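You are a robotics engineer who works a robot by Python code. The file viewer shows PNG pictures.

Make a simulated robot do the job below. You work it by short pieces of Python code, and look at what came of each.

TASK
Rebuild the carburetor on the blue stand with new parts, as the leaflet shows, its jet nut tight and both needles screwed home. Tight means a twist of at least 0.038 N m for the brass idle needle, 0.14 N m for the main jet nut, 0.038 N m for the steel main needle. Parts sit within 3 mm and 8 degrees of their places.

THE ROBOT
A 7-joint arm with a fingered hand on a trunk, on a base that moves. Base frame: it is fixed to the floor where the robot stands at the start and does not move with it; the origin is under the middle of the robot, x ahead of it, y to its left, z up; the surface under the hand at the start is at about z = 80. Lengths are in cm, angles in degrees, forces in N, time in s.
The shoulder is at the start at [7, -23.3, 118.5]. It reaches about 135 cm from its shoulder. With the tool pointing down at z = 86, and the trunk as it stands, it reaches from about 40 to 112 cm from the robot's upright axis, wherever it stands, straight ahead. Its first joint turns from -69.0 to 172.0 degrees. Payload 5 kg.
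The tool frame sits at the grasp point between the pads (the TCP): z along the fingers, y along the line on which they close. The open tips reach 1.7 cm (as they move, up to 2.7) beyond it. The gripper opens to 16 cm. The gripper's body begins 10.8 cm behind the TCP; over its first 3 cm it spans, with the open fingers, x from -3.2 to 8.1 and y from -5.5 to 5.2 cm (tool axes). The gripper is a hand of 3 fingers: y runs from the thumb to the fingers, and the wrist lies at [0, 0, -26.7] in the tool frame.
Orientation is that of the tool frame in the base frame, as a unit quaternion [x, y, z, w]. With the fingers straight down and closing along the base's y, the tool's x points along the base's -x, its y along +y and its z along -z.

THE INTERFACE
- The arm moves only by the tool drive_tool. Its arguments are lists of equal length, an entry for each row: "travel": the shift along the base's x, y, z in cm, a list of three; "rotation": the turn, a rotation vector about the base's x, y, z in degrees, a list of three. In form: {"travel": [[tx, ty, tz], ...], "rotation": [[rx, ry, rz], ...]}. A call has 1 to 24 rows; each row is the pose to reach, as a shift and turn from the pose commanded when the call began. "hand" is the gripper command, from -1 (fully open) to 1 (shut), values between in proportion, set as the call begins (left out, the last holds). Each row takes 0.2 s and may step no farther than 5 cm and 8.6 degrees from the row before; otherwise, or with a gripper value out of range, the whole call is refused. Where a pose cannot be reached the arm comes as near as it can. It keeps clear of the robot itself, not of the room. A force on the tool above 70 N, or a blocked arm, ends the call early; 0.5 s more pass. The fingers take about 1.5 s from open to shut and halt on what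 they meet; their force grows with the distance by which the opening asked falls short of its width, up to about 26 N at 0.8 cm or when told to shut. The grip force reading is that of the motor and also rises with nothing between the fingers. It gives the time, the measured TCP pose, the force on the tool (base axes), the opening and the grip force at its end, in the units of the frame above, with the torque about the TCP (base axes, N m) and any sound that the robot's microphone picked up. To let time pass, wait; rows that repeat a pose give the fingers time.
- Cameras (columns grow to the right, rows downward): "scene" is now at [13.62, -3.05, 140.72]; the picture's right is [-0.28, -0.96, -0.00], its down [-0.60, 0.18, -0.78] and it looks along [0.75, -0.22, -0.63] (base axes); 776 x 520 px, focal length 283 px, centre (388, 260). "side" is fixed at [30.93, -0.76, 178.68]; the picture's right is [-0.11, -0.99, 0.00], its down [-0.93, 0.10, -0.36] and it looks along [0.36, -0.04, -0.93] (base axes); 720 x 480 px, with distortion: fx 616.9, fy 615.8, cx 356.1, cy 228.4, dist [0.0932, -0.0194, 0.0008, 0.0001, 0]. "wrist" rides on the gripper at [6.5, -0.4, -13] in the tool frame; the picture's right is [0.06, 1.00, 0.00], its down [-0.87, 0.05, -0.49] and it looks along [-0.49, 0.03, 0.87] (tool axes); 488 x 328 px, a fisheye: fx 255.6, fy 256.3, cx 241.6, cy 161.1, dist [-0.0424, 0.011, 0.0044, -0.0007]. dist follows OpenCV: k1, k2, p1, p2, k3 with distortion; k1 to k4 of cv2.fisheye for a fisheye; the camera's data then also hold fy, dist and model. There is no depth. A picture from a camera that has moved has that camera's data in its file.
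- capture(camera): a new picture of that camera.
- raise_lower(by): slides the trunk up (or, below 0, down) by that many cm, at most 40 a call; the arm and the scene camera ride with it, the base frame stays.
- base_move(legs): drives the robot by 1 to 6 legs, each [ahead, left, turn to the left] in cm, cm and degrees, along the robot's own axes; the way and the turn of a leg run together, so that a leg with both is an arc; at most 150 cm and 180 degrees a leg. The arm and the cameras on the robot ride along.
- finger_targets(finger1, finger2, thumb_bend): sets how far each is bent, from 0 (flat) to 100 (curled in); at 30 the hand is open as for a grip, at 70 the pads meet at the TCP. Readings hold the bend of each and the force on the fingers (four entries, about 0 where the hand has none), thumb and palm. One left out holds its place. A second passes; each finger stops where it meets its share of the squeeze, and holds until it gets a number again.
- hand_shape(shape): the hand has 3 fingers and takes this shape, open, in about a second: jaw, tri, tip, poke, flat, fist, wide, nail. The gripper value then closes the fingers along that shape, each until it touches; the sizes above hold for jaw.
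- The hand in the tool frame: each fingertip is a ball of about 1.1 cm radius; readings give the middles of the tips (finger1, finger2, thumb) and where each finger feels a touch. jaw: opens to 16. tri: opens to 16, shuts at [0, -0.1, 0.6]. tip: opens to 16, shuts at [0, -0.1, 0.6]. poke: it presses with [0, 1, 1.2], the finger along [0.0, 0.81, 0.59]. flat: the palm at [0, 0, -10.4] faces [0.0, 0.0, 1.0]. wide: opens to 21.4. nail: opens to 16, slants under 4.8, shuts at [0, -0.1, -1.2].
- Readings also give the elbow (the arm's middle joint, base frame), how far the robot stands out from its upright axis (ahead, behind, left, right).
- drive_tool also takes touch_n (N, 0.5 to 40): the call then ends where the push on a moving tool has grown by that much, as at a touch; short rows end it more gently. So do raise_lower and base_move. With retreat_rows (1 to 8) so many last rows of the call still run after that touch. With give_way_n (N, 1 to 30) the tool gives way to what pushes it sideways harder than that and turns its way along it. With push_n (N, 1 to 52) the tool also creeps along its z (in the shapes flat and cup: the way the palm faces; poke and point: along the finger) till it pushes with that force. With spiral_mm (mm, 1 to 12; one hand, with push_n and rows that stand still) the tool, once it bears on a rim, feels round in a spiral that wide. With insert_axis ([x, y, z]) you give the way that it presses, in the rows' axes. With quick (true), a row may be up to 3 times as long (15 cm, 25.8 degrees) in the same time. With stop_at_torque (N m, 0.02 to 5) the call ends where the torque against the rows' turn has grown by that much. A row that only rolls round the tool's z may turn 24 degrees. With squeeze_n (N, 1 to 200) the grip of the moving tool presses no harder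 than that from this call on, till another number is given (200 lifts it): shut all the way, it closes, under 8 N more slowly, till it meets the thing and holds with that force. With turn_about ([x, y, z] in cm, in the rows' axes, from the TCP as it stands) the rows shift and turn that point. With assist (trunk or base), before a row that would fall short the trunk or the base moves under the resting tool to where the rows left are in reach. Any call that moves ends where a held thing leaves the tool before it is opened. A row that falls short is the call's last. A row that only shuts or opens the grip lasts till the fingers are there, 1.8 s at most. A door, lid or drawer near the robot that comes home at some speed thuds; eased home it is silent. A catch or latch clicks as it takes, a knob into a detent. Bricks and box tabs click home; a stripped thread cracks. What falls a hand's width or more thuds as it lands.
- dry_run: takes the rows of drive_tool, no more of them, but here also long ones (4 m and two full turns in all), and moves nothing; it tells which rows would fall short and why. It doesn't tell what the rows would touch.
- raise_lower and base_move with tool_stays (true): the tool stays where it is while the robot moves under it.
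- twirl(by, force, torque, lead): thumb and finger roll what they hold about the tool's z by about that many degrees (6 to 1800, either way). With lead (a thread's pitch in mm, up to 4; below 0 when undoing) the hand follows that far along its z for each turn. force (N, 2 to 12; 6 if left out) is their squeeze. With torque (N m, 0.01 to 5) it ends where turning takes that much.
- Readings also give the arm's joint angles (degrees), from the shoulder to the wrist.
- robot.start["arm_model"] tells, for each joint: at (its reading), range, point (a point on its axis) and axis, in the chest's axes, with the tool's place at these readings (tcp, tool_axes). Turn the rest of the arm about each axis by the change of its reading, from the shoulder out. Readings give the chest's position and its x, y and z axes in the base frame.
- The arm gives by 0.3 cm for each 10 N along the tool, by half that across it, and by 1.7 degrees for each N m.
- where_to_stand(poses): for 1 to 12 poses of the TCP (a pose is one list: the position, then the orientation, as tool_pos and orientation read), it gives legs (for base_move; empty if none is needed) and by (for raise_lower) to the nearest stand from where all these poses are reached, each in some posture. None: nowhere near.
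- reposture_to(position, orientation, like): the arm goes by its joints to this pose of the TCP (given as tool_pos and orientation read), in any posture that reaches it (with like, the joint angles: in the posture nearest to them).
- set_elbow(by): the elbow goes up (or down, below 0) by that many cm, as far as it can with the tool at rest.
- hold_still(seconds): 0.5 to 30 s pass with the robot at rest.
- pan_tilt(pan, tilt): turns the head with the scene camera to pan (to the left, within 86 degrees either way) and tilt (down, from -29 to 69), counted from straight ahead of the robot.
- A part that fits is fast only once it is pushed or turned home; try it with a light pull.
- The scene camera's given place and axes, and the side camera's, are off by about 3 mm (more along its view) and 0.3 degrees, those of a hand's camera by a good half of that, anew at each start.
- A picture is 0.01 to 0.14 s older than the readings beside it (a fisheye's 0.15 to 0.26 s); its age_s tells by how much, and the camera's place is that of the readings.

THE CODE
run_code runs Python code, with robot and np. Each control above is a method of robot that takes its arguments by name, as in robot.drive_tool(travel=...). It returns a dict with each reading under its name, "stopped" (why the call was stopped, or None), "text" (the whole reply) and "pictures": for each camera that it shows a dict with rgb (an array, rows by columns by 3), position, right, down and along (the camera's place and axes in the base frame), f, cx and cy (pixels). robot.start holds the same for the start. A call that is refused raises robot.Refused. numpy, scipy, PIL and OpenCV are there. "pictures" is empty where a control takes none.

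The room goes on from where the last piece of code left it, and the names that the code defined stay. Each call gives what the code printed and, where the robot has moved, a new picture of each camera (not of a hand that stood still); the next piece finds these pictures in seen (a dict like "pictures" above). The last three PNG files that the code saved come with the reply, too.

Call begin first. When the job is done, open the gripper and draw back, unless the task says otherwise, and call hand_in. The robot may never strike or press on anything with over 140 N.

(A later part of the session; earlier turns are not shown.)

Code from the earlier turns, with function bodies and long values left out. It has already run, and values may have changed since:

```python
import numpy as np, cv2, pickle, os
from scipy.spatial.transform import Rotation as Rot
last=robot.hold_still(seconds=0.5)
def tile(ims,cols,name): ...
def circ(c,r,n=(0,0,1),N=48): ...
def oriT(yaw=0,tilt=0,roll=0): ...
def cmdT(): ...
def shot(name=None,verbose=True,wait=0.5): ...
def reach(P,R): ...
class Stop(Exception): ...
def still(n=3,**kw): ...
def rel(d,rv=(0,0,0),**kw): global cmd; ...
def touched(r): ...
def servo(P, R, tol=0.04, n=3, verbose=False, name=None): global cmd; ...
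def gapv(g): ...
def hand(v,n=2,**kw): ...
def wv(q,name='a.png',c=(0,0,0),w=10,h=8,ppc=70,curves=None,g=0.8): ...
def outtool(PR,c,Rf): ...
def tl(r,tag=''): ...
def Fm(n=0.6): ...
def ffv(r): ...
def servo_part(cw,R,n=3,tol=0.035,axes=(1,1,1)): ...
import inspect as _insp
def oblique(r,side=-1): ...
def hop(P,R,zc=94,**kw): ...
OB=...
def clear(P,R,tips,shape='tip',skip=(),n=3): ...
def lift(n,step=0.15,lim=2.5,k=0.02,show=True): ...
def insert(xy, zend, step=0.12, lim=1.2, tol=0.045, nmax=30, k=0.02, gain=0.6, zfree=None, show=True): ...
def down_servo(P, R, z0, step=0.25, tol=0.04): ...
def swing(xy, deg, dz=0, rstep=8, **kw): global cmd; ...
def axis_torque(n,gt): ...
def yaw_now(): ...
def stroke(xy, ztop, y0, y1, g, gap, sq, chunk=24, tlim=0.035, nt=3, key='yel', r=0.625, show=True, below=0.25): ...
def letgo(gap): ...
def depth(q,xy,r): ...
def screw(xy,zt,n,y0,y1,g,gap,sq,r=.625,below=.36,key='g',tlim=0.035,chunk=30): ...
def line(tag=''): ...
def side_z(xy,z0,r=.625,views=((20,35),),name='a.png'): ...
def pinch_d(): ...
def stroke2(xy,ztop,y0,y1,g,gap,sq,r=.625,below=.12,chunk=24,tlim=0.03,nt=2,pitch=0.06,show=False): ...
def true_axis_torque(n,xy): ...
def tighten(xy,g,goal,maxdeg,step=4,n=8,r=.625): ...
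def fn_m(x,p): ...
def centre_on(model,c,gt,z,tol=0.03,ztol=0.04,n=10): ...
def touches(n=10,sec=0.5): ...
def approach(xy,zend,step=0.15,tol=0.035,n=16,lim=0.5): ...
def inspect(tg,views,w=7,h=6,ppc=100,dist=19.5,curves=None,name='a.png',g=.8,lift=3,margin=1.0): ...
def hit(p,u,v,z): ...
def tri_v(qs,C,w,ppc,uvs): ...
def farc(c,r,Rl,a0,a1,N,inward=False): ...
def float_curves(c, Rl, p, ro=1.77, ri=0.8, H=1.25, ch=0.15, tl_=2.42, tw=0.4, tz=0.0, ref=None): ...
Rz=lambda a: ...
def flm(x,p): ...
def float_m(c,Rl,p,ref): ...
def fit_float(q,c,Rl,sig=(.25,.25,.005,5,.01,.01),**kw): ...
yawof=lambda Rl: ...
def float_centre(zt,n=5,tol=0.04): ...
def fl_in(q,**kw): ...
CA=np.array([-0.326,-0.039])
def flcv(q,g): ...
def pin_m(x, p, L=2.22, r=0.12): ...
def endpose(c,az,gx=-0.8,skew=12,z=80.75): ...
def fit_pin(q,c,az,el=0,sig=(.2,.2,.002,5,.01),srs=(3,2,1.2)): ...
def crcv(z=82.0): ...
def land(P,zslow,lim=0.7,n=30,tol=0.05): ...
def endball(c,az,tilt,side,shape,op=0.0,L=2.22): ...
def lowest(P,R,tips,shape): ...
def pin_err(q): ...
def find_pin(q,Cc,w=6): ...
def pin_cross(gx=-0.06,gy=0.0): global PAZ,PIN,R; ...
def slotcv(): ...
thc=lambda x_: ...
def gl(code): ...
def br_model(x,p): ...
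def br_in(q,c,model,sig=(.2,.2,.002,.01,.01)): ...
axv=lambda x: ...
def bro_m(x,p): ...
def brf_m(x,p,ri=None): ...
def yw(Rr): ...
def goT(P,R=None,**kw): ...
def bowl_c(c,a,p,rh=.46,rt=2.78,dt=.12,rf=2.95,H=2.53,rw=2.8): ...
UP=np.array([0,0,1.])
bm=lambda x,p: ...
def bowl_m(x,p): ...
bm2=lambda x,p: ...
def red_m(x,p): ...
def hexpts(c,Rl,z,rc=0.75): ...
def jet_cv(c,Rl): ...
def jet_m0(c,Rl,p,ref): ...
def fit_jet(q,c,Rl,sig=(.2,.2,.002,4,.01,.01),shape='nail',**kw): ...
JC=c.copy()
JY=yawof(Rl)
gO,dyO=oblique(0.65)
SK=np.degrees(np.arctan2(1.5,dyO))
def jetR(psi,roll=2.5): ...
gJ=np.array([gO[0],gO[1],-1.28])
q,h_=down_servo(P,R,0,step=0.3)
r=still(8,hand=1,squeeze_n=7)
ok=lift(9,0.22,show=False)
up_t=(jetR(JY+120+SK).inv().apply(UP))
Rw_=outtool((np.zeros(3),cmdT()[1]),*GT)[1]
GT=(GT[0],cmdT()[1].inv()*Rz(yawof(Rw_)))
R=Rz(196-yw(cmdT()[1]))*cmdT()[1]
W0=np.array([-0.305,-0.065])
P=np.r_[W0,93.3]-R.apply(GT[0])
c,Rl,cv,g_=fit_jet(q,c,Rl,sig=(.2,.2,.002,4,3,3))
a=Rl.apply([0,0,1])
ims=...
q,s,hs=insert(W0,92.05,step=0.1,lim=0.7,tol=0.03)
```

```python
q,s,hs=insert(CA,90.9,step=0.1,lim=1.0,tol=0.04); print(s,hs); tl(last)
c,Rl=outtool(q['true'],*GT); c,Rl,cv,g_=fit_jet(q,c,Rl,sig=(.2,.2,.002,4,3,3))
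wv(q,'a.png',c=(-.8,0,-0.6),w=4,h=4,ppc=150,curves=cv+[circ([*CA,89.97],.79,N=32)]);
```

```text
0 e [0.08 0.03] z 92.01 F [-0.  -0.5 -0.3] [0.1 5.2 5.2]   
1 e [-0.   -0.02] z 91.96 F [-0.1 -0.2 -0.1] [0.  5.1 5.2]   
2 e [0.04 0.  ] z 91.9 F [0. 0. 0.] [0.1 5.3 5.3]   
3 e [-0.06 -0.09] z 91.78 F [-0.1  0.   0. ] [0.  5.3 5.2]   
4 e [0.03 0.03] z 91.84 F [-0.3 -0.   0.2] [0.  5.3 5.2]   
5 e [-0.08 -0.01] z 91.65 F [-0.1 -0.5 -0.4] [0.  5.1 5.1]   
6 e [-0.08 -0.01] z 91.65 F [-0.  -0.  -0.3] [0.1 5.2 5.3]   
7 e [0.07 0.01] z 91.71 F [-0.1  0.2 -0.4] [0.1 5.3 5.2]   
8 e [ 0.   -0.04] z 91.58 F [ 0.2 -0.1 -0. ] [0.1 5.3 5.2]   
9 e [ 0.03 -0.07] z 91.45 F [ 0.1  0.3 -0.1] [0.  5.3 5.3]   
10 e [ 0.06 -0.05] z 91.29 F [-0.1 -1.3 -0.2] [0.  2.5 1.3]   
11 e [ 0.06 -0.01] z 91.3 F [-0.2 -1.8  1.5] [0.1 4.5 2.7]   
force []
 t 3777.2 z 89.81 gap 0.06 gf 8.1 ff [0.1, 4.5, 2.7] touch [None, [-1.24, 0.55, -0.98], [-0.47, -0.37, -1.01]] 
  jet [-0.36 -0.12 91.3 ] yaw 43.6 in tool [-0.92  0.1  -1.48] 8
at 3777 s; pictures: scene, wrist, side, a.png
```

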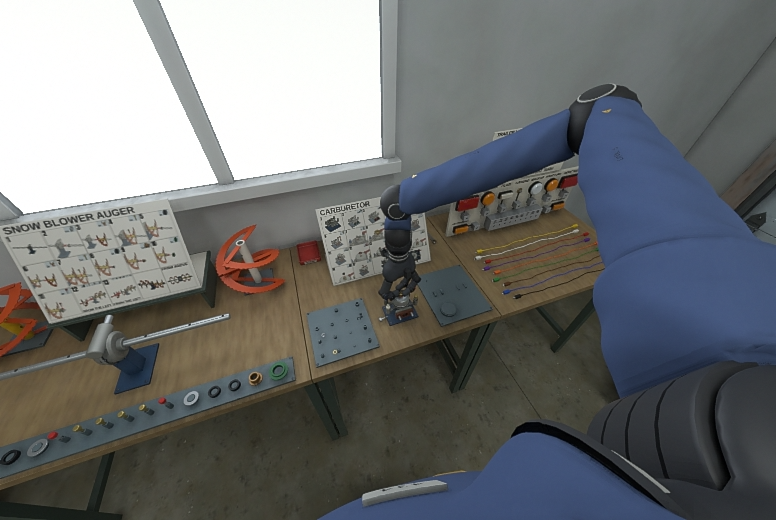

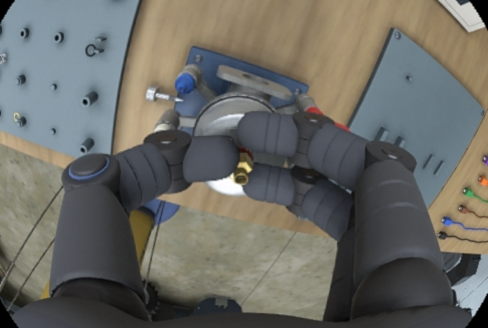

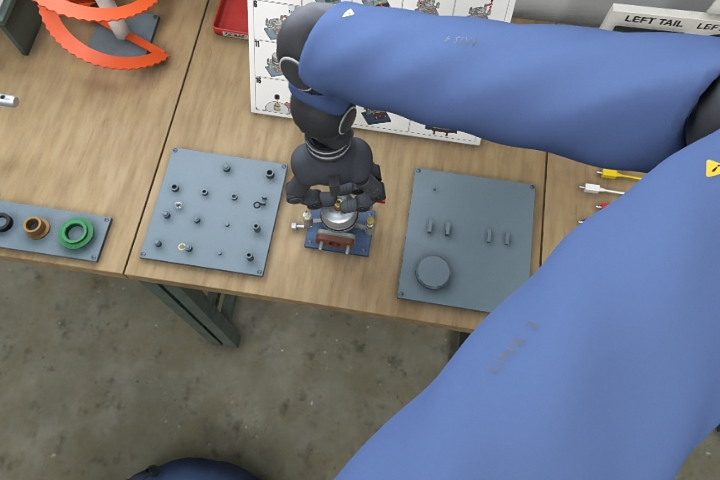

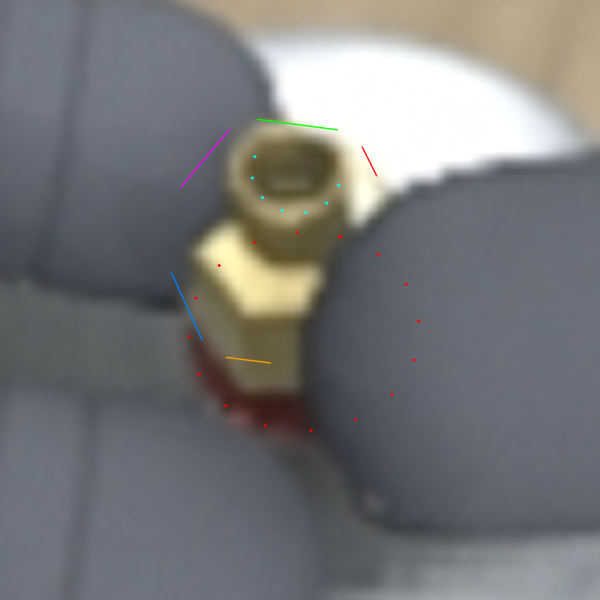

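```python
line('now'); print(last['fingertips'])
r=letgo(1.6); tl(r); rel((0,0,0.5)); rel((0,0,1.0)); rel((0,0,2.0)); hand(gapv(3.0),3)
OB['jetN']=(CA[0],CA[1],.76,91.35); OB['jetS']=(CA[0],CA[1],.38,92.0)
tg=np.r_[CA,90.9]; qs_n=inspect(tg,[(100,50),(100,-24)],w=3.6,h=3.6,ppc=150,dist=17)
c,Rl,cv,g_=fit_jet(qs_n[1],[*CA,91.25],Rz(45),sig=(.1,.1,.002,8,1,1)); JY=yawof(Rl)
```

```text
now 3777.2 d 2.69 gf 8.1 [0.1 4.5 2.7] F [-1.  -1.8  0.5] tz 0.04 [-1.45  1.13 -1.15] [-0.01 -1.14 -1.47] [-1.24, 0.55, -0.98] [-0.47, -0.37, -1.01]
[[1.46, 0.71, -1.27], [-1.45, 1.13, -1.15], [-0.01, -1.14, -1.47]]
 t 3779.1 z 89.78 gap 1.49 gf 0.0 ff [0.1, 0.1, 0.2] touch None 
  jet [-0.35 -0.07 91.25] yaw 51.7 in tool [-1.7   0.09  1.37] 34
at 3793 s; pictures: scene, wrist, side, a.png
```

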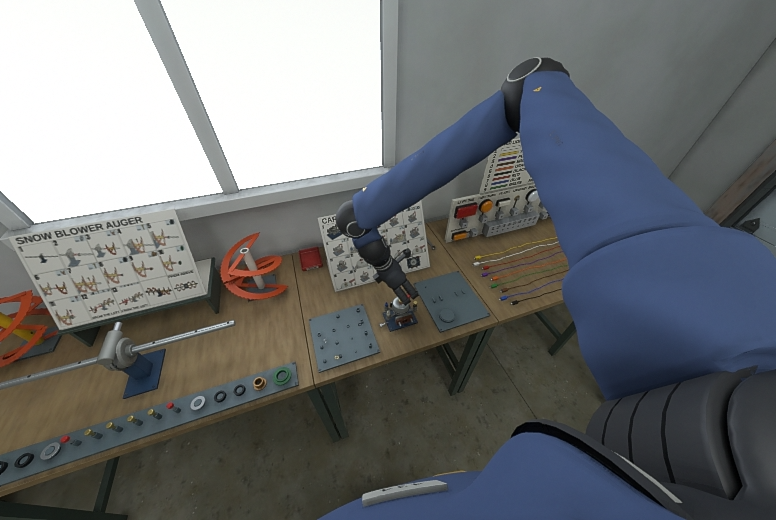

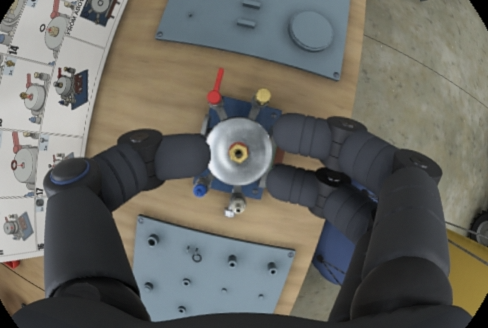

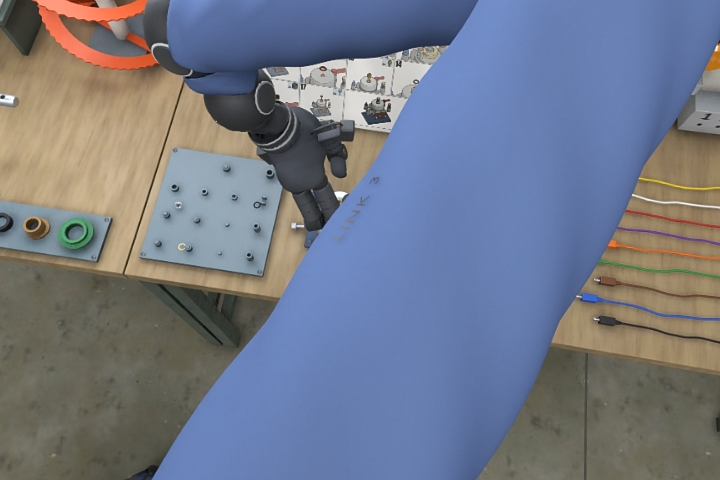

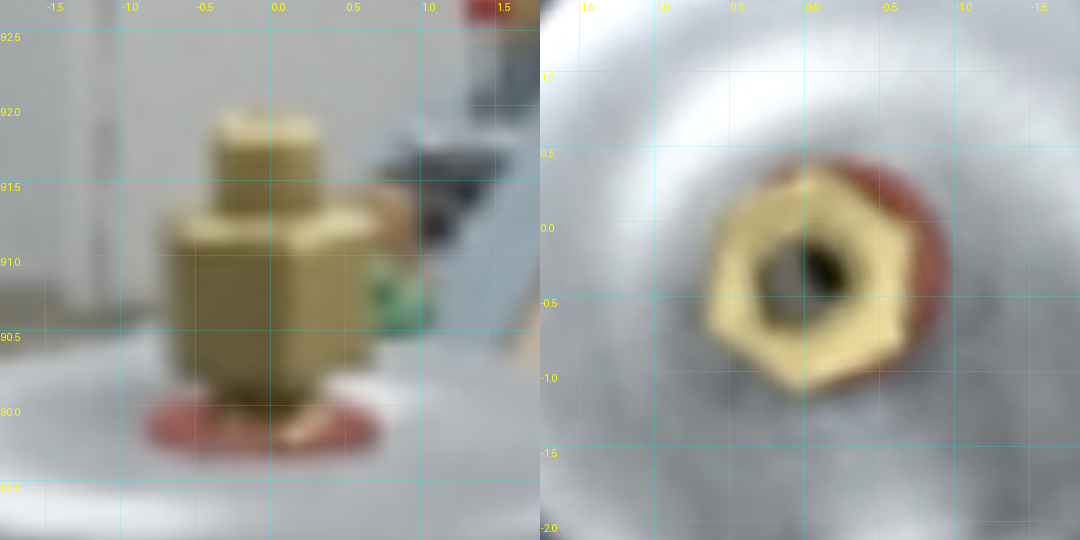

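```python
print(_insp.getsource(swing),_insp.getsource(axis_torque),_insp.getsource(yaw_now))
gJ=np.array([-0.78,0.0,-1.28])
def jet_pose(psi,zb): R_=jetR(psi); return np.r_[CA,zb]-R_.apply(gJ),R_
hand(gapv(1.4),3,squeeze_n=6); psi=JY+SK+120; P,R=jet_pose(psi,91.33)
hop(P+[0,0,2.2],R,zc=94); q=servo(P+[0,0,1.2],R,n=2,tol=0.05); q,h_=down_servo(P,R,0,step=0.3); print(h_,q['true'][0]-P)
q=servo(P,R,n=3,tol=0.035); print(q['true'][0],q['nf']); tl(last)
r=still(8,hand=1,squeeze_n=6); line('shut'); r=still(4); line('later')
q=shot(verbose=False); wv(q,'a.png',c=(-.8,0,-0.6),w=4,h=4,ppc=150,curves=jet_cv(np.r_[CA,91.25],Rz(JY))[:6]);
```

```text
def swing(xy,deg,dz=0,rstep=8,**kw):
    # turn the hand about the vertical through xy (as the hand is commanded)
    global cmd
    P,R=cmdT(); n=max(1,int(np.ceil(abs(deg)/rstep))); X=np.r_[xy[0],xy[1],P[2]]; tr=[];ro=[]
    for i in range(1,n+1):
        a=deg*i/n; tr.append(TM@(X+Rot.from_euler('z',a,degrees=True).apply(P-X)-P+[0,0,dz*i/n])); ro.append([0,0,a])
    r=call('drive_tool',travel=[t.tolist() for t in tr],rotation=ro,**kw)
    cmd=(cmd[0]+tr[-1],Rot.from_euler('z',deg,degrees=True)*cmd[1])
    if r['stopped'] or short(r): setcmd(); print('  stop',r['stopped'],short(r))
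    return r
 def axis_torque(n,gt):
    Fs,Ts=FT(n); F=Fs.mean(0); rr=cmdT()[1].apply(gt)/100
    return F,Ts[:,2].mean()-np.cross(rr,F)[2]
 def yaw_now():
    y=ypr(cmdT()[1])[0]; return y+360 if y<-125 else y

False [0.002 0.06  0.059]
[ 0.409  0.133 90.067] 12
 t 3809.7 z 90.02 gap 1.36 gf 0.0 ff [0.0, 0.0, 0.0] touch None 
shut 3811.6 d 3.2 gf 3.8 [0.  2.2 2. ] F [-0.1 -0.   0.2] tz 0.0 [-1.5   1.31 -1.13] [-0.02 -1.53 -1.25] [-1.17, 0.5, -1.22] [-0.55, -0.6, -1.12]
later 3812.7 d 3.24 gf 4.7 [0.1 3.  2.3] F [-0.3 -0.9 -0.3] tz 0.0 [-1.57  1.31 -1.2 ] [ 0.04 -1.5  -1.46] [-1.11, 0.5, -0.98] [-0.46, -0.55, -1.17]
at 3813 s; pictures: scene, wrist, side, a.png
```

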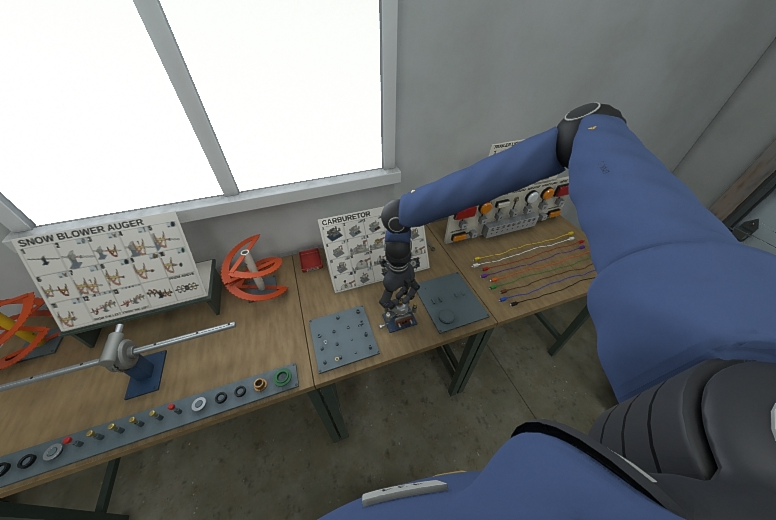

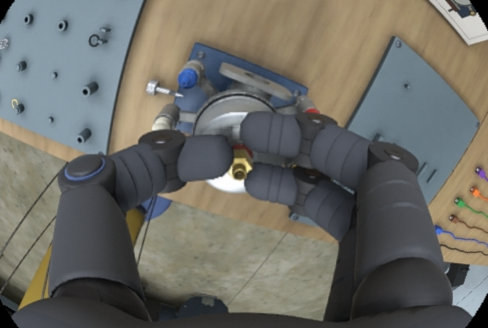

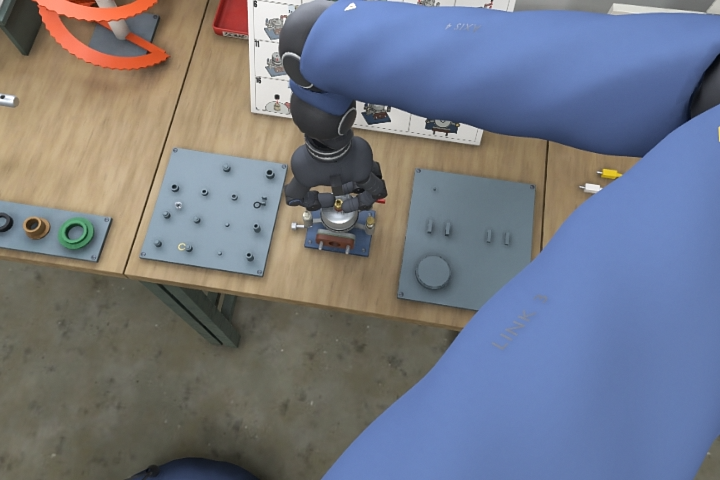

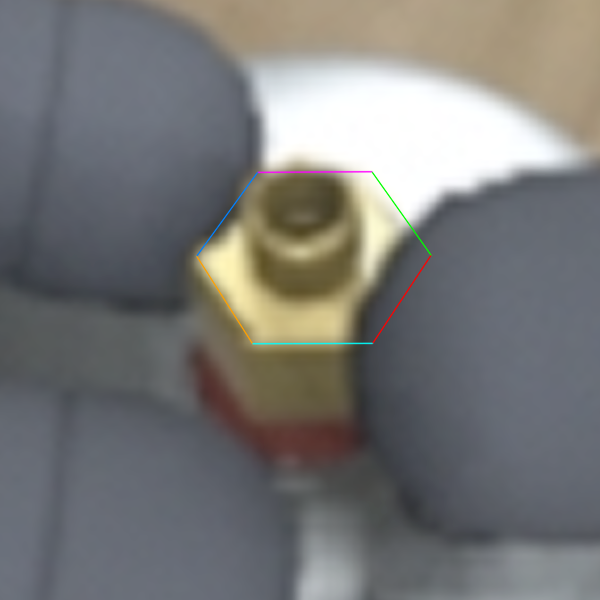

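```python
def jturn(deg,chunk=20,pitch=0.1,tlim=0.05,nt=2,show=True,dmin=2.85):
    a=0; F,t=axis_torque(2,gJ); out=[]; why='end'
    while a<deg-0.5:
        corr=np.where(np.abs(F)>1.0,F*0.02,0)*[1,1,0.5]
        if np.abs(corr).max()>0: rel(corr)
        X=(cmdT()[0]+cmdT()[1].apply(gJ))[:2]; s=min(chunk,deg-a); rr=swing(X,-s,dz=-pitch*s/360); a+=s; F,t=axis_torque(nt,gJ); out.append(t)
        if show: print('  turned',round(a),'F',F.round(1),'tq',round(t,3),ffv(last),'d',round(pinch_d(),2),rr.get('heard') or '')
        if pinch_d()<dmin: why='soft'; break
        if t>tlim:
            F,t=axis_torque(6,gJ); out[-1]=t
            if t>tlim*0.8: why='torque'; break
        if np.linalg.norm(F)>7: why='force'; break
    print(why,'turned',round(a),'tq',np.round(out,3),'mean',np.mean(out).round(3),ffv(last),'d',round(pinch_d(),2)); return why,a
why,a=jturn(180)
q=shot(verbose=False); print(q['true'][0]); im0=wv(q,None,c=(-.8,0,-0.6),w=4,h=4,ppc=150,curves=jet_cv(np.r_[CA,91.25],Rz(JY-a))[:6])
r=letgo(1.5); q=shot(verbose=False); c,Rl,cv,g_=fit_jet(q,[*CA,91.2],Rz(JY-a),sig=(.003,.003,.2,8,.01,.01))
tile([im0,wv(q,None,c=(-.8,0,-0.6),w=4,h=4,ppc=150,curves=cv)],2,'a.png')
```

```text
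turned 20 F [-0.1 -0.2  0.7] tq -0.022 [0.1 4.6 4.6] d 3.17 
  turned 40 F [-0.4  0.7  0.1] tq 0.029 [0.  4.8 4.4] d 3.2 
  turned 60 F [-0.3  0.1  0.9] tq 0.019 [0.  5.2 4.8] d 3.14 
  turned 80 F [1.6 1.4 1.2] tq 0.005 [0.  4.3 5.8] d 3.14 
  turned 100 F [0.2 0.5 0.1] tq -0.003 [0.  4.4 4.4] d 3.21 
  turned 120 F [-1.4  2.6  0.7] tq 0.015 [0.  6.  3.6] d 3.21 
  turned 140 F [-0.   1.2  0. ] tq 0.035 [0.  5.2 4. ] d 3.21 
  turned 160 F [-0.9  0.4  1.2] tq 0.014 [0.  5.  4.6] d 3.21 
  turned 180 F [ 0.3 -1.3  0.1] tq 0.015 [0.  3.9 5.1] d 2.65 
soft turned 180 tq [-0.022  0.029  0.019  0.005 -0.003  0.015  0.035  0.014  0.015] mean 0.012 [0.  3.9 5.1] d 2.65
[-1.121 -0.215 89.961]
  jet [-0.33 -0.06 91.26] yaw -110.2 in tool [-0.81 -0.08 -1.29] 45
at 3836 s; pictures: scene, wrist, side, a.png
```

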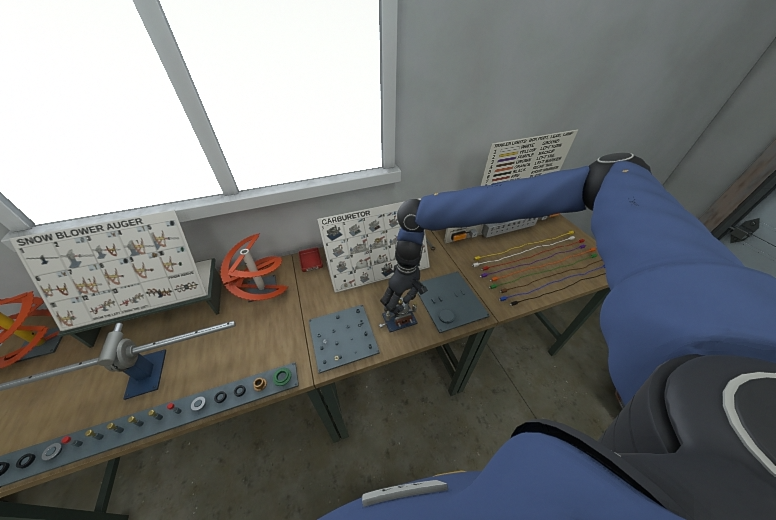

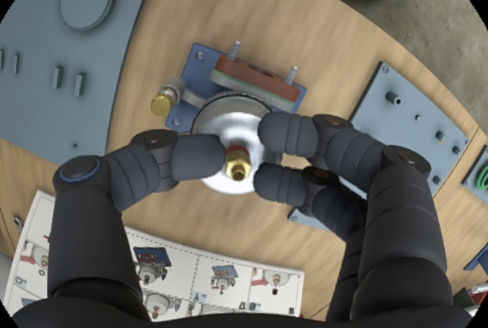

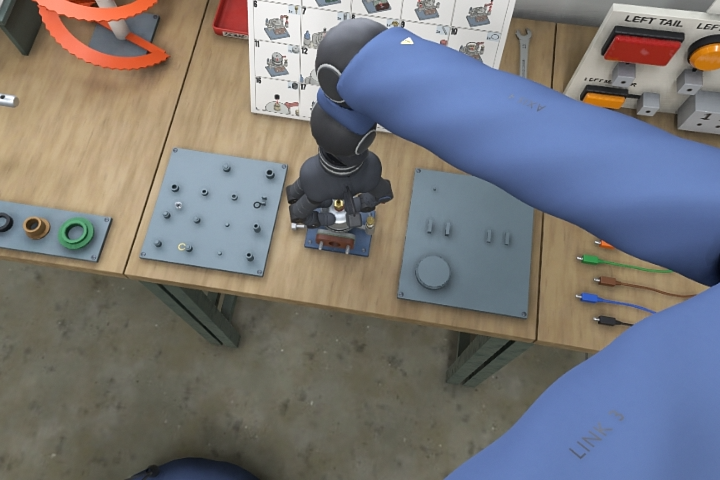

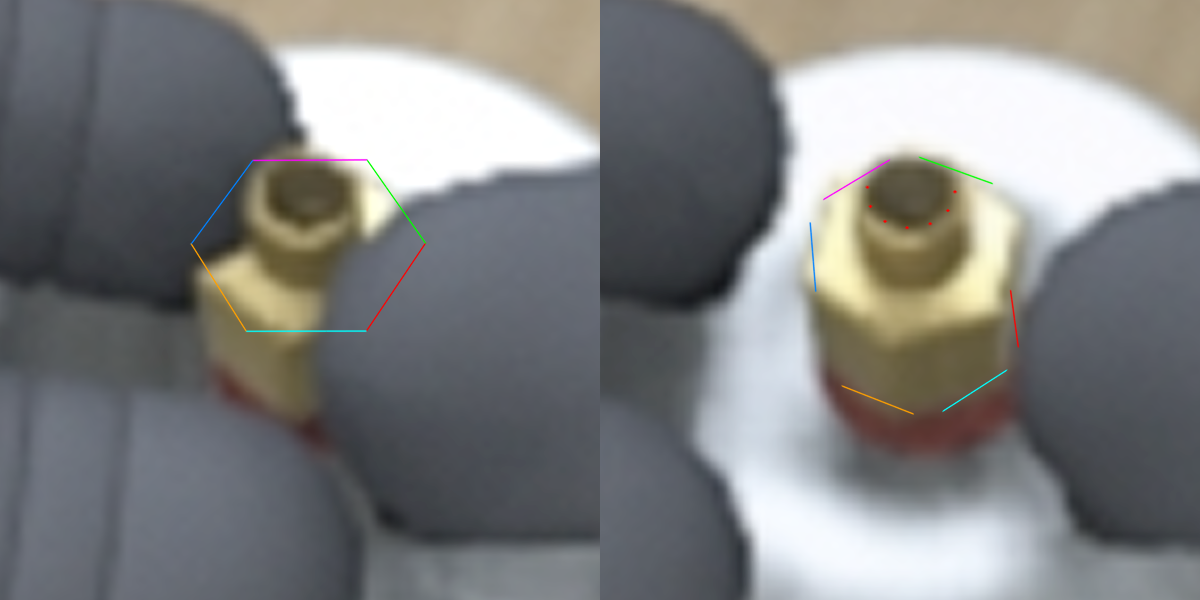

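```python
JY=-108.0; JZ=91.22; gJ=np.array([-0.8,0.0,-0.2])
def jet_pose(psi,dz=0.4): R_=oriT(psi,0); return np.r_[CA,JZ-dz]-R_.apply(gJ),R_
def jet_ready(psi,dz=0.4,tol=0.04):
    P,R=jet_pose(yaw_now(),dz); goT(P,R,lost_ok=True); d=psi-yaw_now()
    while abs(d)>0.5:
        s=np.clip(d,-96,96); rr=swing(CA,s); d-=s
        if touched(rr): tl(rr); raise Stop('touch on the back swing')
    P,R=jet_pose(psi,dz); q=servo(P,R,n=4,tol=tol); return q
rel((0,0,0.7)); hand(gapv(1.4),3,squeeze_n=6)
q=jet_ready(192); print(q['true'][0],q['nf']); c,Rl,cv,g_=fit_jet(q,[*CA,JZ],Rz(JY),sig=(.003,.003,.2,8,.01,.01)); im0=wv(q,None,c=(-.8,0,-0.2),w=4,h=4,ppc=150,curves=cv)
r=still(8,hand=1,squeeze_n=6); line('shut'); r=still(4); line('later')
q=shot(verbose=False); tile([im0,wv(q,None,c=(-.8,0,-0.2),w=4,h=4,ppc=150)],2,'a.png')
```

```text
[ 0.478  0.127 90.621] 11
  jet [-0.33 -0.11 91.22] yaw -109.3 in tool [-0.84  0.06 -0.6 ] 11
shut 3847.1 d 3.16 gf 4.2 [0.  3.8 2.8] F [-2.5 -0.7  0.2] tz 0.0 [-1.44  1.37 -1.12] [ 0.07 -1.41 -1.25] [-1.13, 0.64, -0.5] [-0.81, -0.6, -0.19]
later 3848.1 d 3.16 gf 5.8 [0.  5.1 4.1] F [-1.2 -0.9 -0.8] tz 0.03 [-1.44  1.37 -1.12] [ 0.07 -1.41 -1.25] [-1.02, 0.61, -0.32] [-0.69, -0.56, -0.12]
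at 3849 s; pictures: scene, wrist, side, a.png
```

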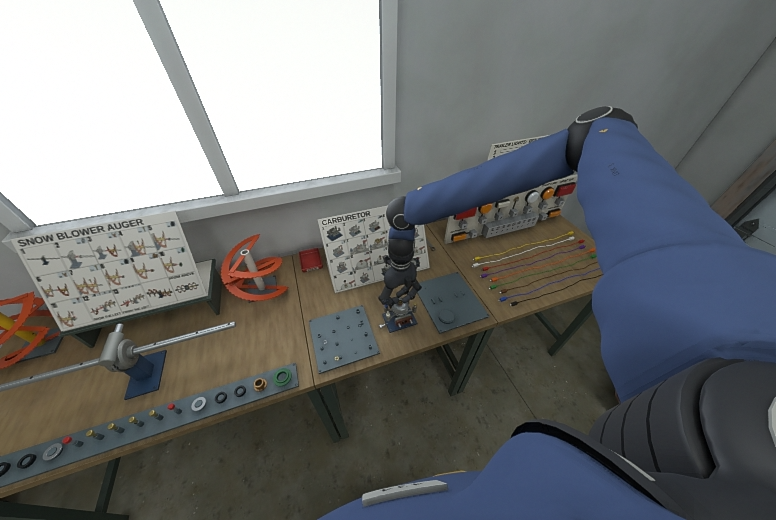

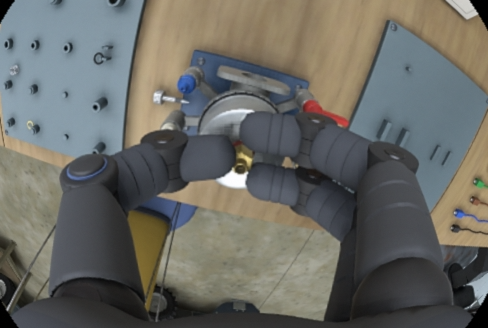

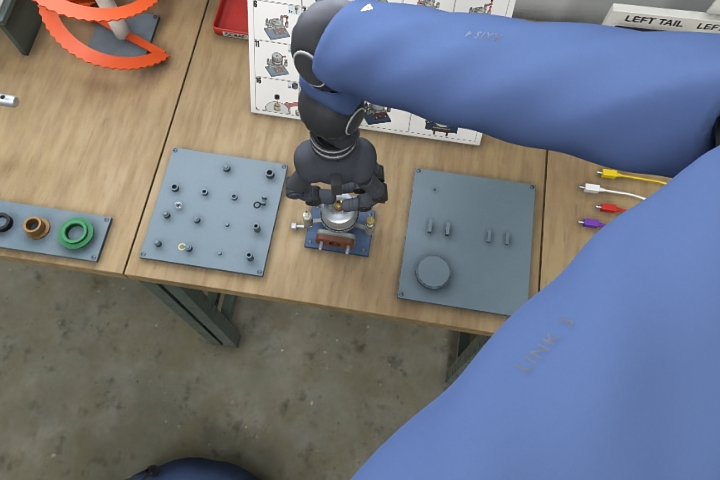

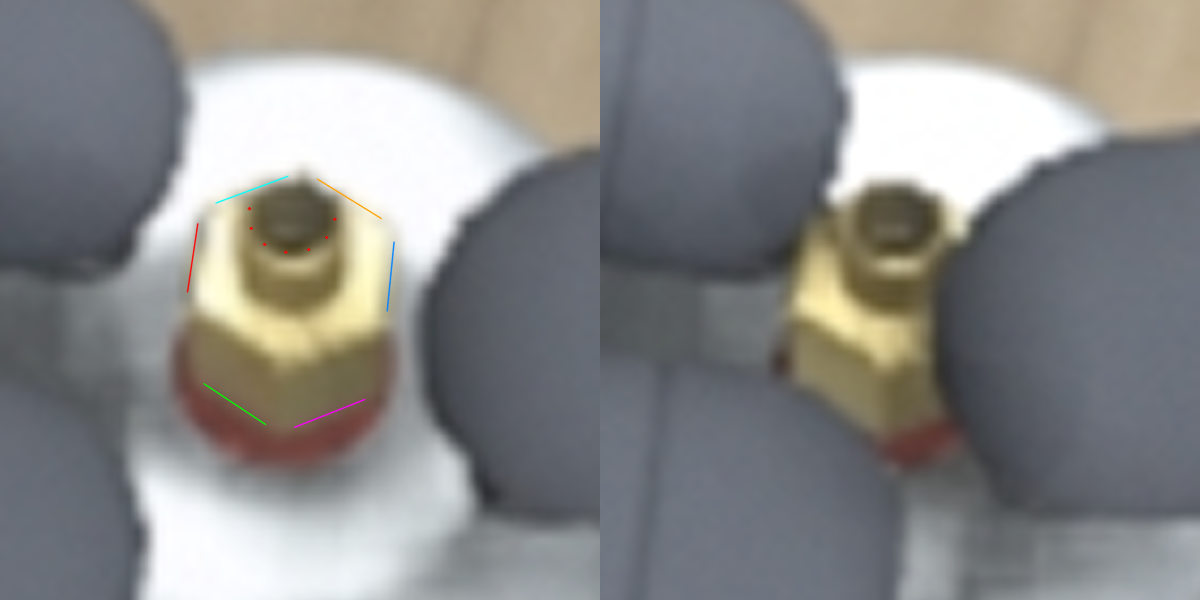

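```python
print(yaw_now(), pinch_d(), ffv(last))
why,a=jturn(180)
print(last['time'], yaw_now())
```

```text
192.0 3.1636213427020627 [0.  4.7 3.7]
  turned 20 F [-1.2 -1.2  1.8] tq 0.009 [0.  5.8 4.6] d 3.16 
  turned 40 F [ 2.4 -0.9  1.7] tq 0.022 [0.  4.9 5.3] d 3.16 
  turned 60 F [-1.6 -1.1  2. ] tq 0.015 [0.  6.4 4.2] d 3.16 
  turned 80 F [2.6 1.2 1.5] tq -0.002 [0.1 4.  7. ] d 3.22 
  turned 100 F [-2.3 -1.1  1.4] tq 0.001 [0.1 6.5 4.3] d 3.14 
  turned 120 F [-1.2 -2.4  1.7] tq -0.003 [0.1 5.5 5.3] d 3.14 
  turned 140 F [0.1 1.9 1.1] tq 0.012 [0.  5.3 3.9] d 3.16 
  turned 160 F [-0.5  2.5  1.1] tq 0.006 [0.  6.5 3.6] d 3.16 
  turned 180 F [0.1 1.5 1.7] tq 0.014 [0.  6.3 3.8] d 3.16 
end turned 180 tq [ 0.009  0.022  0.015 -0.002  0.001 -0.003  0.012  0.006  0.014] mean 0.008 [0.  6.3 3.8] d 3.16
3870.3 12.0
at 3870 s; pictures: scene, wrist, side
```

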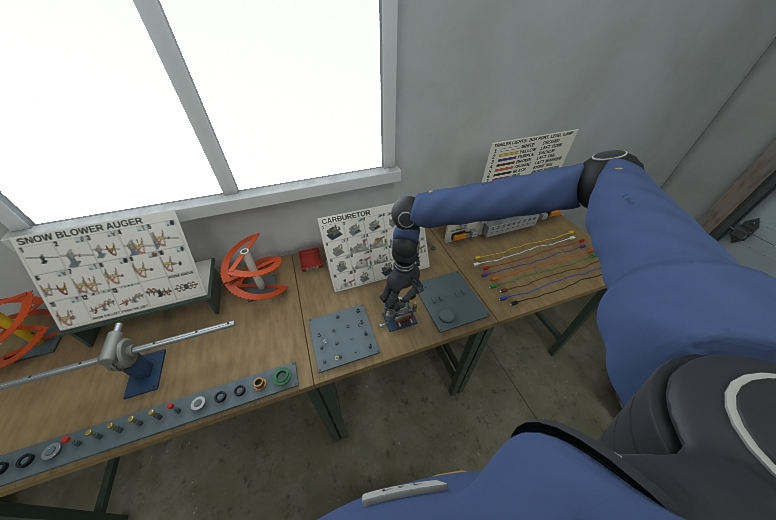

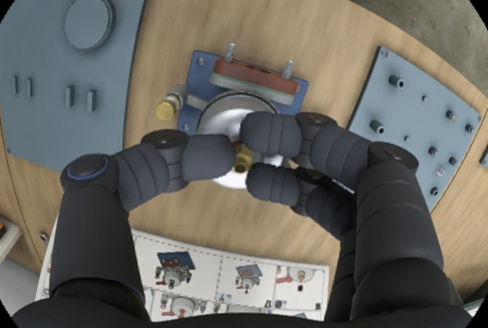

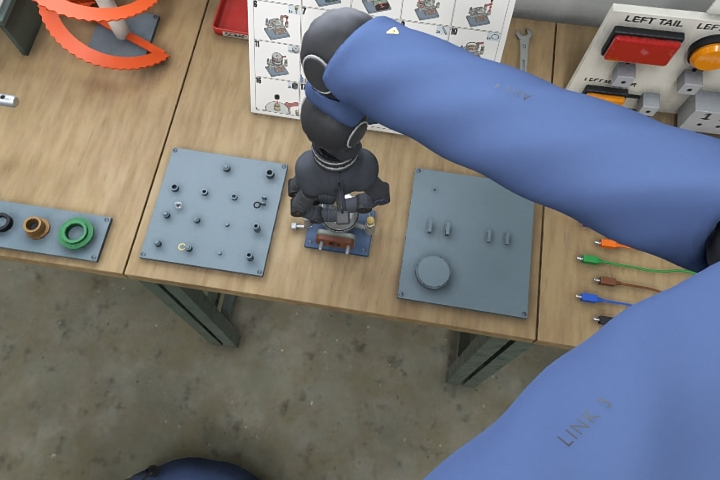

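```python
letgo(1.4); JY=JY-180
q=shot(verbose=False)
c,Rl,cv,g_=fit_jet(q,[*CA,JZ-0.05],Rz(JY),sig=(.003,.003,.2,8,.01,.01))
print(c, yawof(Rl), JY)
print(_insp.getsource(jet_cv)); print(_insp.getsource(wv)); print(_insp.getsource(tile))
```

```text
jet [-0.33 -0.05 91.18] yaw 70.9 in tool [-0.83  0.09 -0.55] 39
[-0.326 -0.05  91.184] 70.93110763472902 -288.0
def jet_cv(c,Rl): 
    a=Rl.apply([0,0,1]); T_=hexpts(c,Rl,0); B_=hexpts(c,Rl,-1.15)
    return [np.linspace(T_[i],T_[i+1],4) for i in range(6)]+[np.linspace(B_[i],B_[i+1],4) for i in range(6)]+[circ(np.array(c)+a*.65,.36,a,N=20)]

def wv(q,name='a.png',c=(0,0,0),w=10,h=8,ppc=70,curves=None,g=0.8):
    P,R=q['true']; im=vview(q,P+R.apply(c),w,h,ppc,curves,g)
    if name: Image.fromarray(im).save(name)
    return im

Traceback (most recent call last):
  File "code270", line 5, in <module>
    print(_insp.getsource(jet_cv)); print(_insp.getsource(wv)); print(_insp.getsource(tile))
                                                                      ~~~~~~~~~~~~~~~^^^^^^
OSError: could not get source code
at 3873 s; pictures: scene, wrist, side
```

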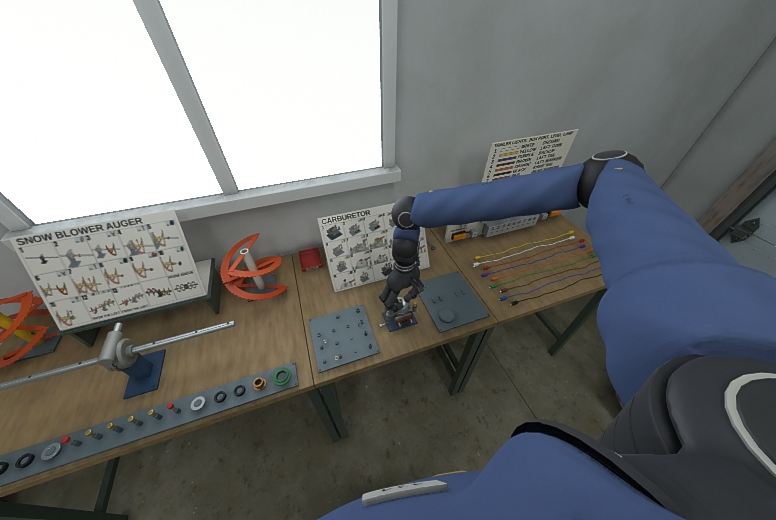

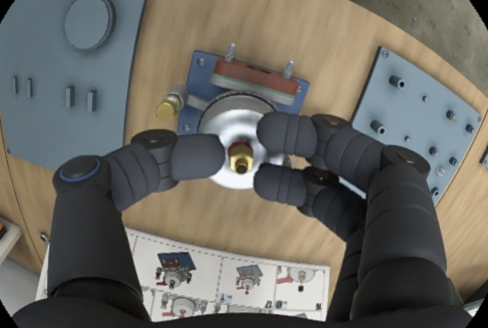

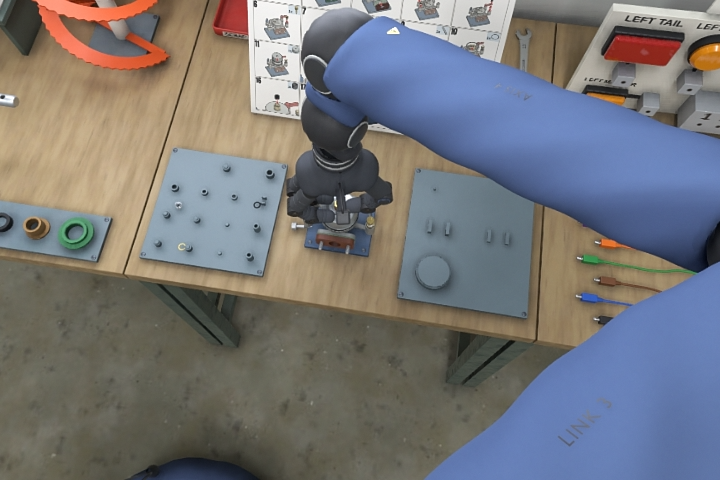

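```python
JZ=91.18; JY=70.9
def jcycle(deg=180,sq=6,dz=0.4,tlim=0.05):
    global JZ,JY
    psi=JY+60*np.round((192-JY)/60)
    if psi>215: psi-=60
    q=jet_ready(psi,dz=dz)
    rr=hand(1,8,squeeze_n=sq); print('psi',round(psi,1),'shut',ffv(last),round(pinch_d(),2))
    why,a=jturn(deg,show=False,tlim=tlim)
    if why!='end': return why,a
    letgo(1.4); q=shot(verbose=False)
    c,Rl,cv,g_=fit_jet(q,[*CA,JZ-0.09*a/360],Rz(JY-a),sig=(.003,.003,.2,8,.01,.01))
    JZ=float(c[2]); JY=float(yawof(Rl)); wv(q,'a.png',c=(-0.8,0,0),w=6,h=5,ppc=100,curves=cv)
    return why,a
for i in range(2):
    w=jcycle(); print(w,JZ,JY)
    if w[0]!='end': break
```

```text
psi 190.9 shut [0.  5.5 4.3] 3.21
end turned 180 tq [ 0.019  0.002  0.009  0.012 -0.001  0.013 -0.011  0.005  0.018] mean 0.007 [0.  4.7 4.8] d 3.15
  jet [-0.33 -0.04 91.12] yaw -109.0 in tool [-0.85  0.02 -0.38] 43
('end', 180) 91.12256419237197 -108.9942040138444
psi 191.0 shut [0.  3.9 3.9] 3.22
end turned 180 tq [-0.014  0.001  0.014  0.019  0.009 -0.008 -0.015  0.003  0.022] mean 0.004 [0. 3. 7.] d 3.14
  jet [-0.33 -0.05 91.14] yaw 70.8 in tool [-0.7   0.1  -0.49] 40
('end', 180) 91.13880579660356 70.80427430627775
at 3945 s; pictures: scene, wrist, side, a.png
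```

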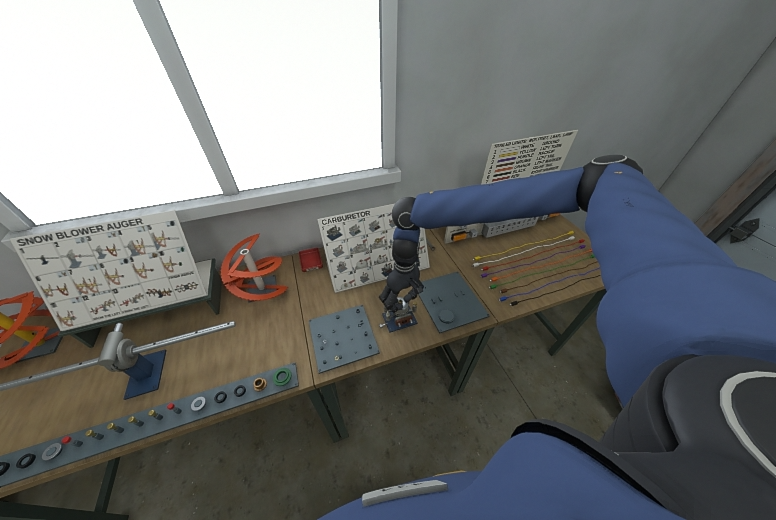

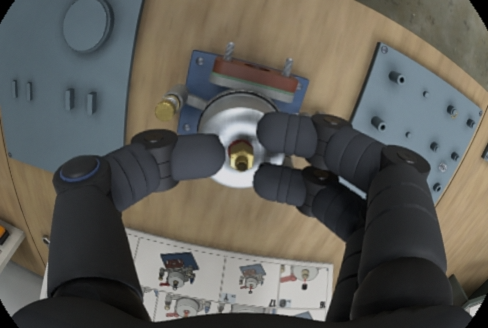

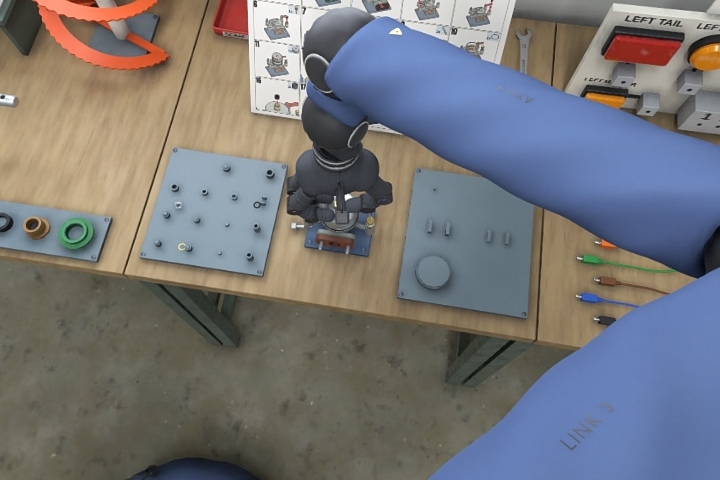

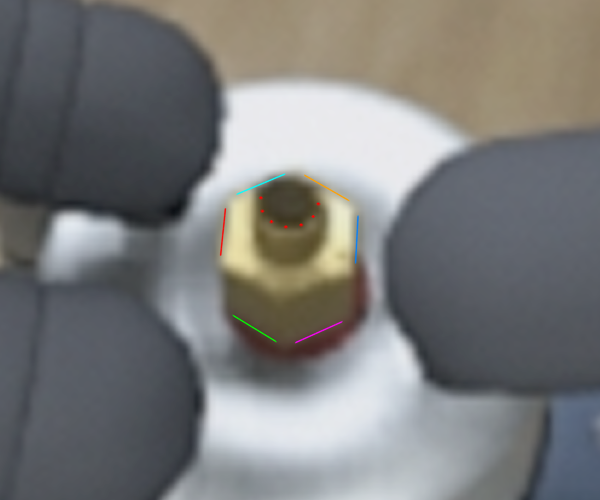

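```python
for i in range(3):
    w=jcycle(); print(w,JZ,JY)
    if w[0]!='end': break
```

```text
psi 190.8 shut [0.  4.5 4.3] 3.24
end turned 180 tq [ 0.048  0.025  0.012  0.005 -0.003  0.021  0.014  0.015  0.017] mean 0.017 [0.  5.1 5.3] d 3.13
  jet [-0.33 -0.06 91.09] yaw -110.1 in tool [-0.76  0.07 -0.52] 41
('end', 180) 91.09258057186179 -110.062655341668
psi 189.9 shut [0.  4.7 5. ] 3.21
end turned 180 tq [-0.001  0.023  0.017  0.032  0.021  0.008  0.    -0.006  0.014] mean 0.012 [0.  2.5 2.3] d 3.19
  jet [-0.33 -0.04 91.02] yaw 70.8 in tool [-0.74  0.1  -0.46] 40
('end', 180) 91.01711549079224 70.79960663008342
psi 190.8 shut [0.  4.3 4.3] 3.25
end turned 180 tq [0.018 0.019 0.02  0.003 0.024 0.003 0.012 0.02  0.015] mean 0.015 [0.  5.4 5.6] d 3.24
  jet [-0.33 -0.05 90.97] yaw -108.6 in tool [-0.8   0.01 -0.55] 42
('end', 180) 90.96531425777498 -108.63119819764006
at 4054 s; pictures: scene, wrist, side, a.png
```

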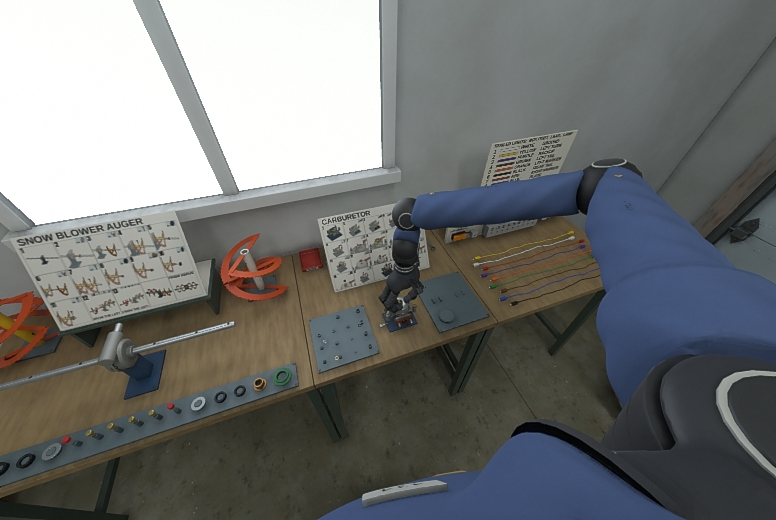

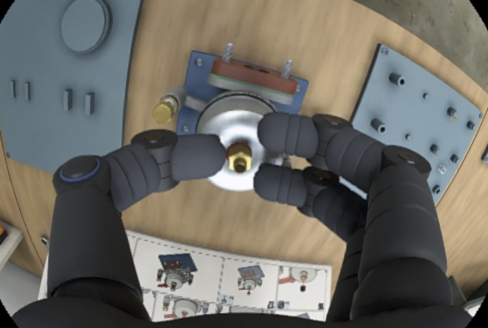

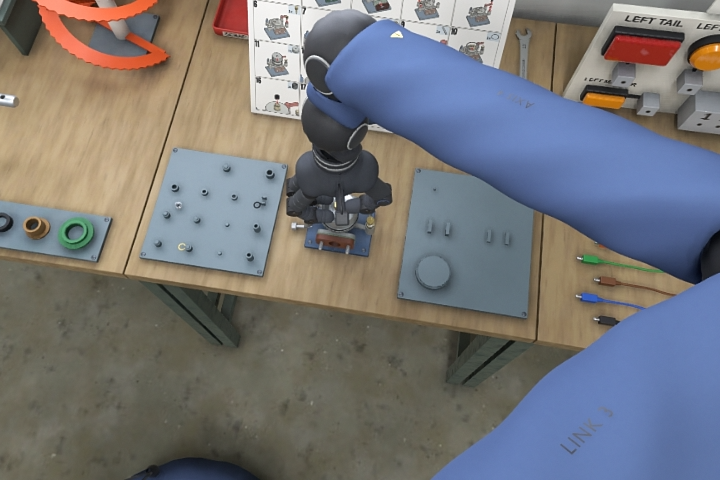

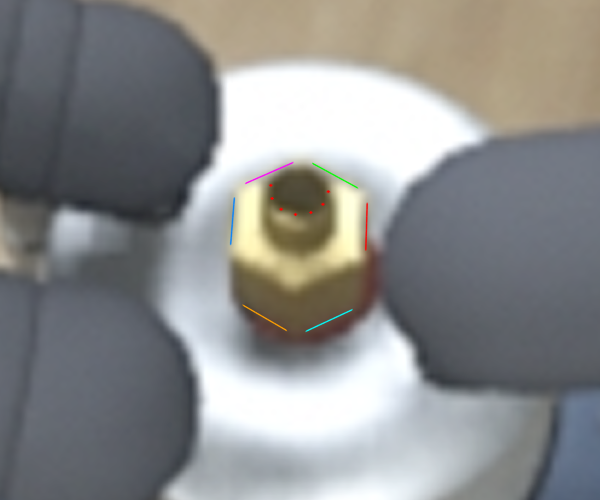

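```python
for i in range(2):
    w=jcycle(); print(w,JZ,JY)
    if w[0]!='end': break
```

```text
psi 191.4 shut [0.1 5.1 4.7] 3.12
force turned 140 tq [ 0.037  0.023  0.026  0.024 -0.008  0.036  0.043] mean 0.026 [0.1 2.7 8.5] d 3.27
('force', 140) 90.96531425777498 -108.63119819764006
at 4084 s; pictures: scene, wrist, side
```

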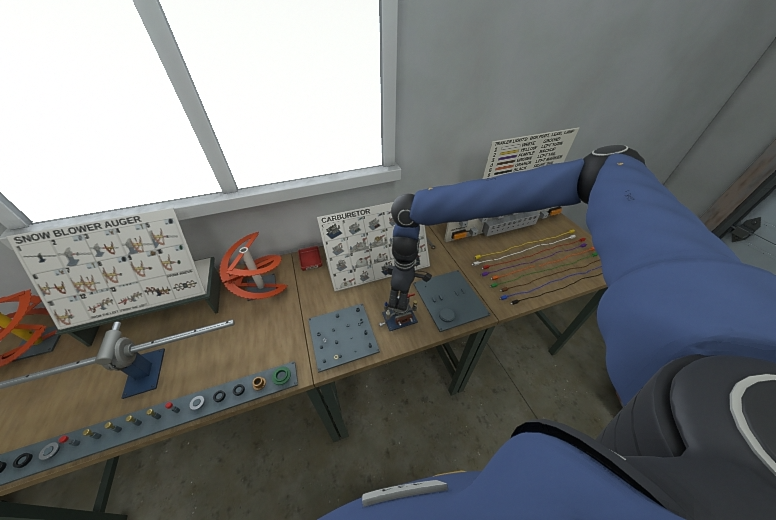

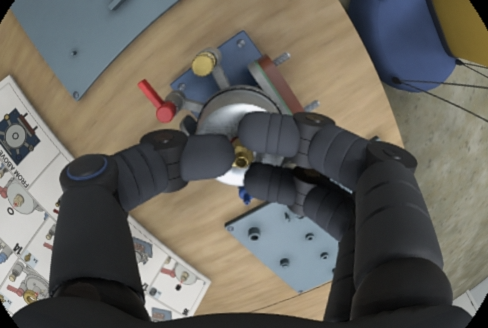

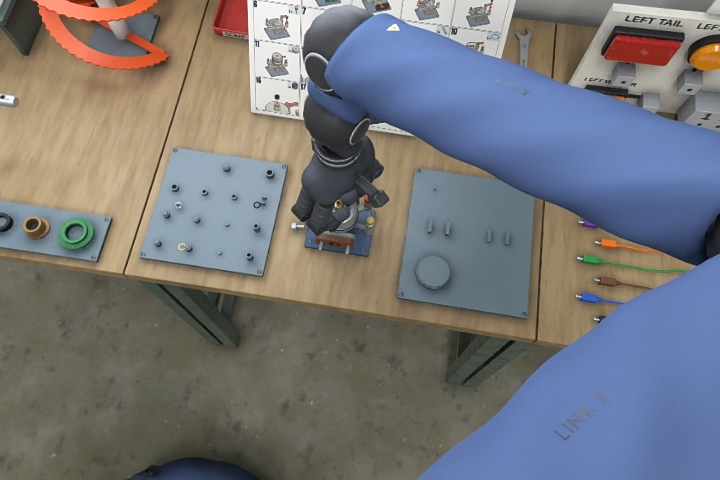

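```python
F,t,q=true_axis_torque(8,CA); print(F.round(1),round(t,3),ffv(last),pinch_d(),q['true'][0].round(2),yaw_now())
for i in range(4):
    corr=np.where(np.abs(F)>1.0,F*0.012,0)*[1,1,0.5]
    if np.abs(corr).max()==0: break
    rel(corr); F,t,q=true_axis_torque(8,CA); print(F.round(1),round(t,3),ffv(last),round(pinch_d(),2),q['true'][0].round(2))
c,Rl,cv,g_=fit_jet(q,[*CA,JZ-0.03],Rz(JY-140),sig=(.003,.003,.2,12,.01,.01))
wv(q,'a.png',c=(-0.8,0,0),w=6,h=5,ppc=100,curves=cv);
```

```text
[ 7.1 -0.8  1.1] 0.029 [0.  2.8 8.5] 3.2700152904841286 [-0.62 -0.47 90.46] 51.37
[ 4.9 -0.3  1.3] 0.015 [0.  3.4 6.9] 3.2 [-0.6  -0.48 90.45]
[ 4.7 -0.4  1.3] 0.018 [0.  3.4 6.9] 3.2 [-0.6  -0.48 90.44]
[4.  0.5 0.1] 0.004 [0.1 3.8 5.9] 3.09 [-0.57 -0.51 90.45]
[ 4.2  0.6 -0.1] 0.014 [0.1 3.7 5.9] 3.09 [-0.56 -0.51 90.45]
  jet [-0.33 -0.04 90.9 ] yaw 111.9 in tool [-0.51  0.11 -0.46] 44
at 4106 s; pictures: scene, wrist, side, a.png
```

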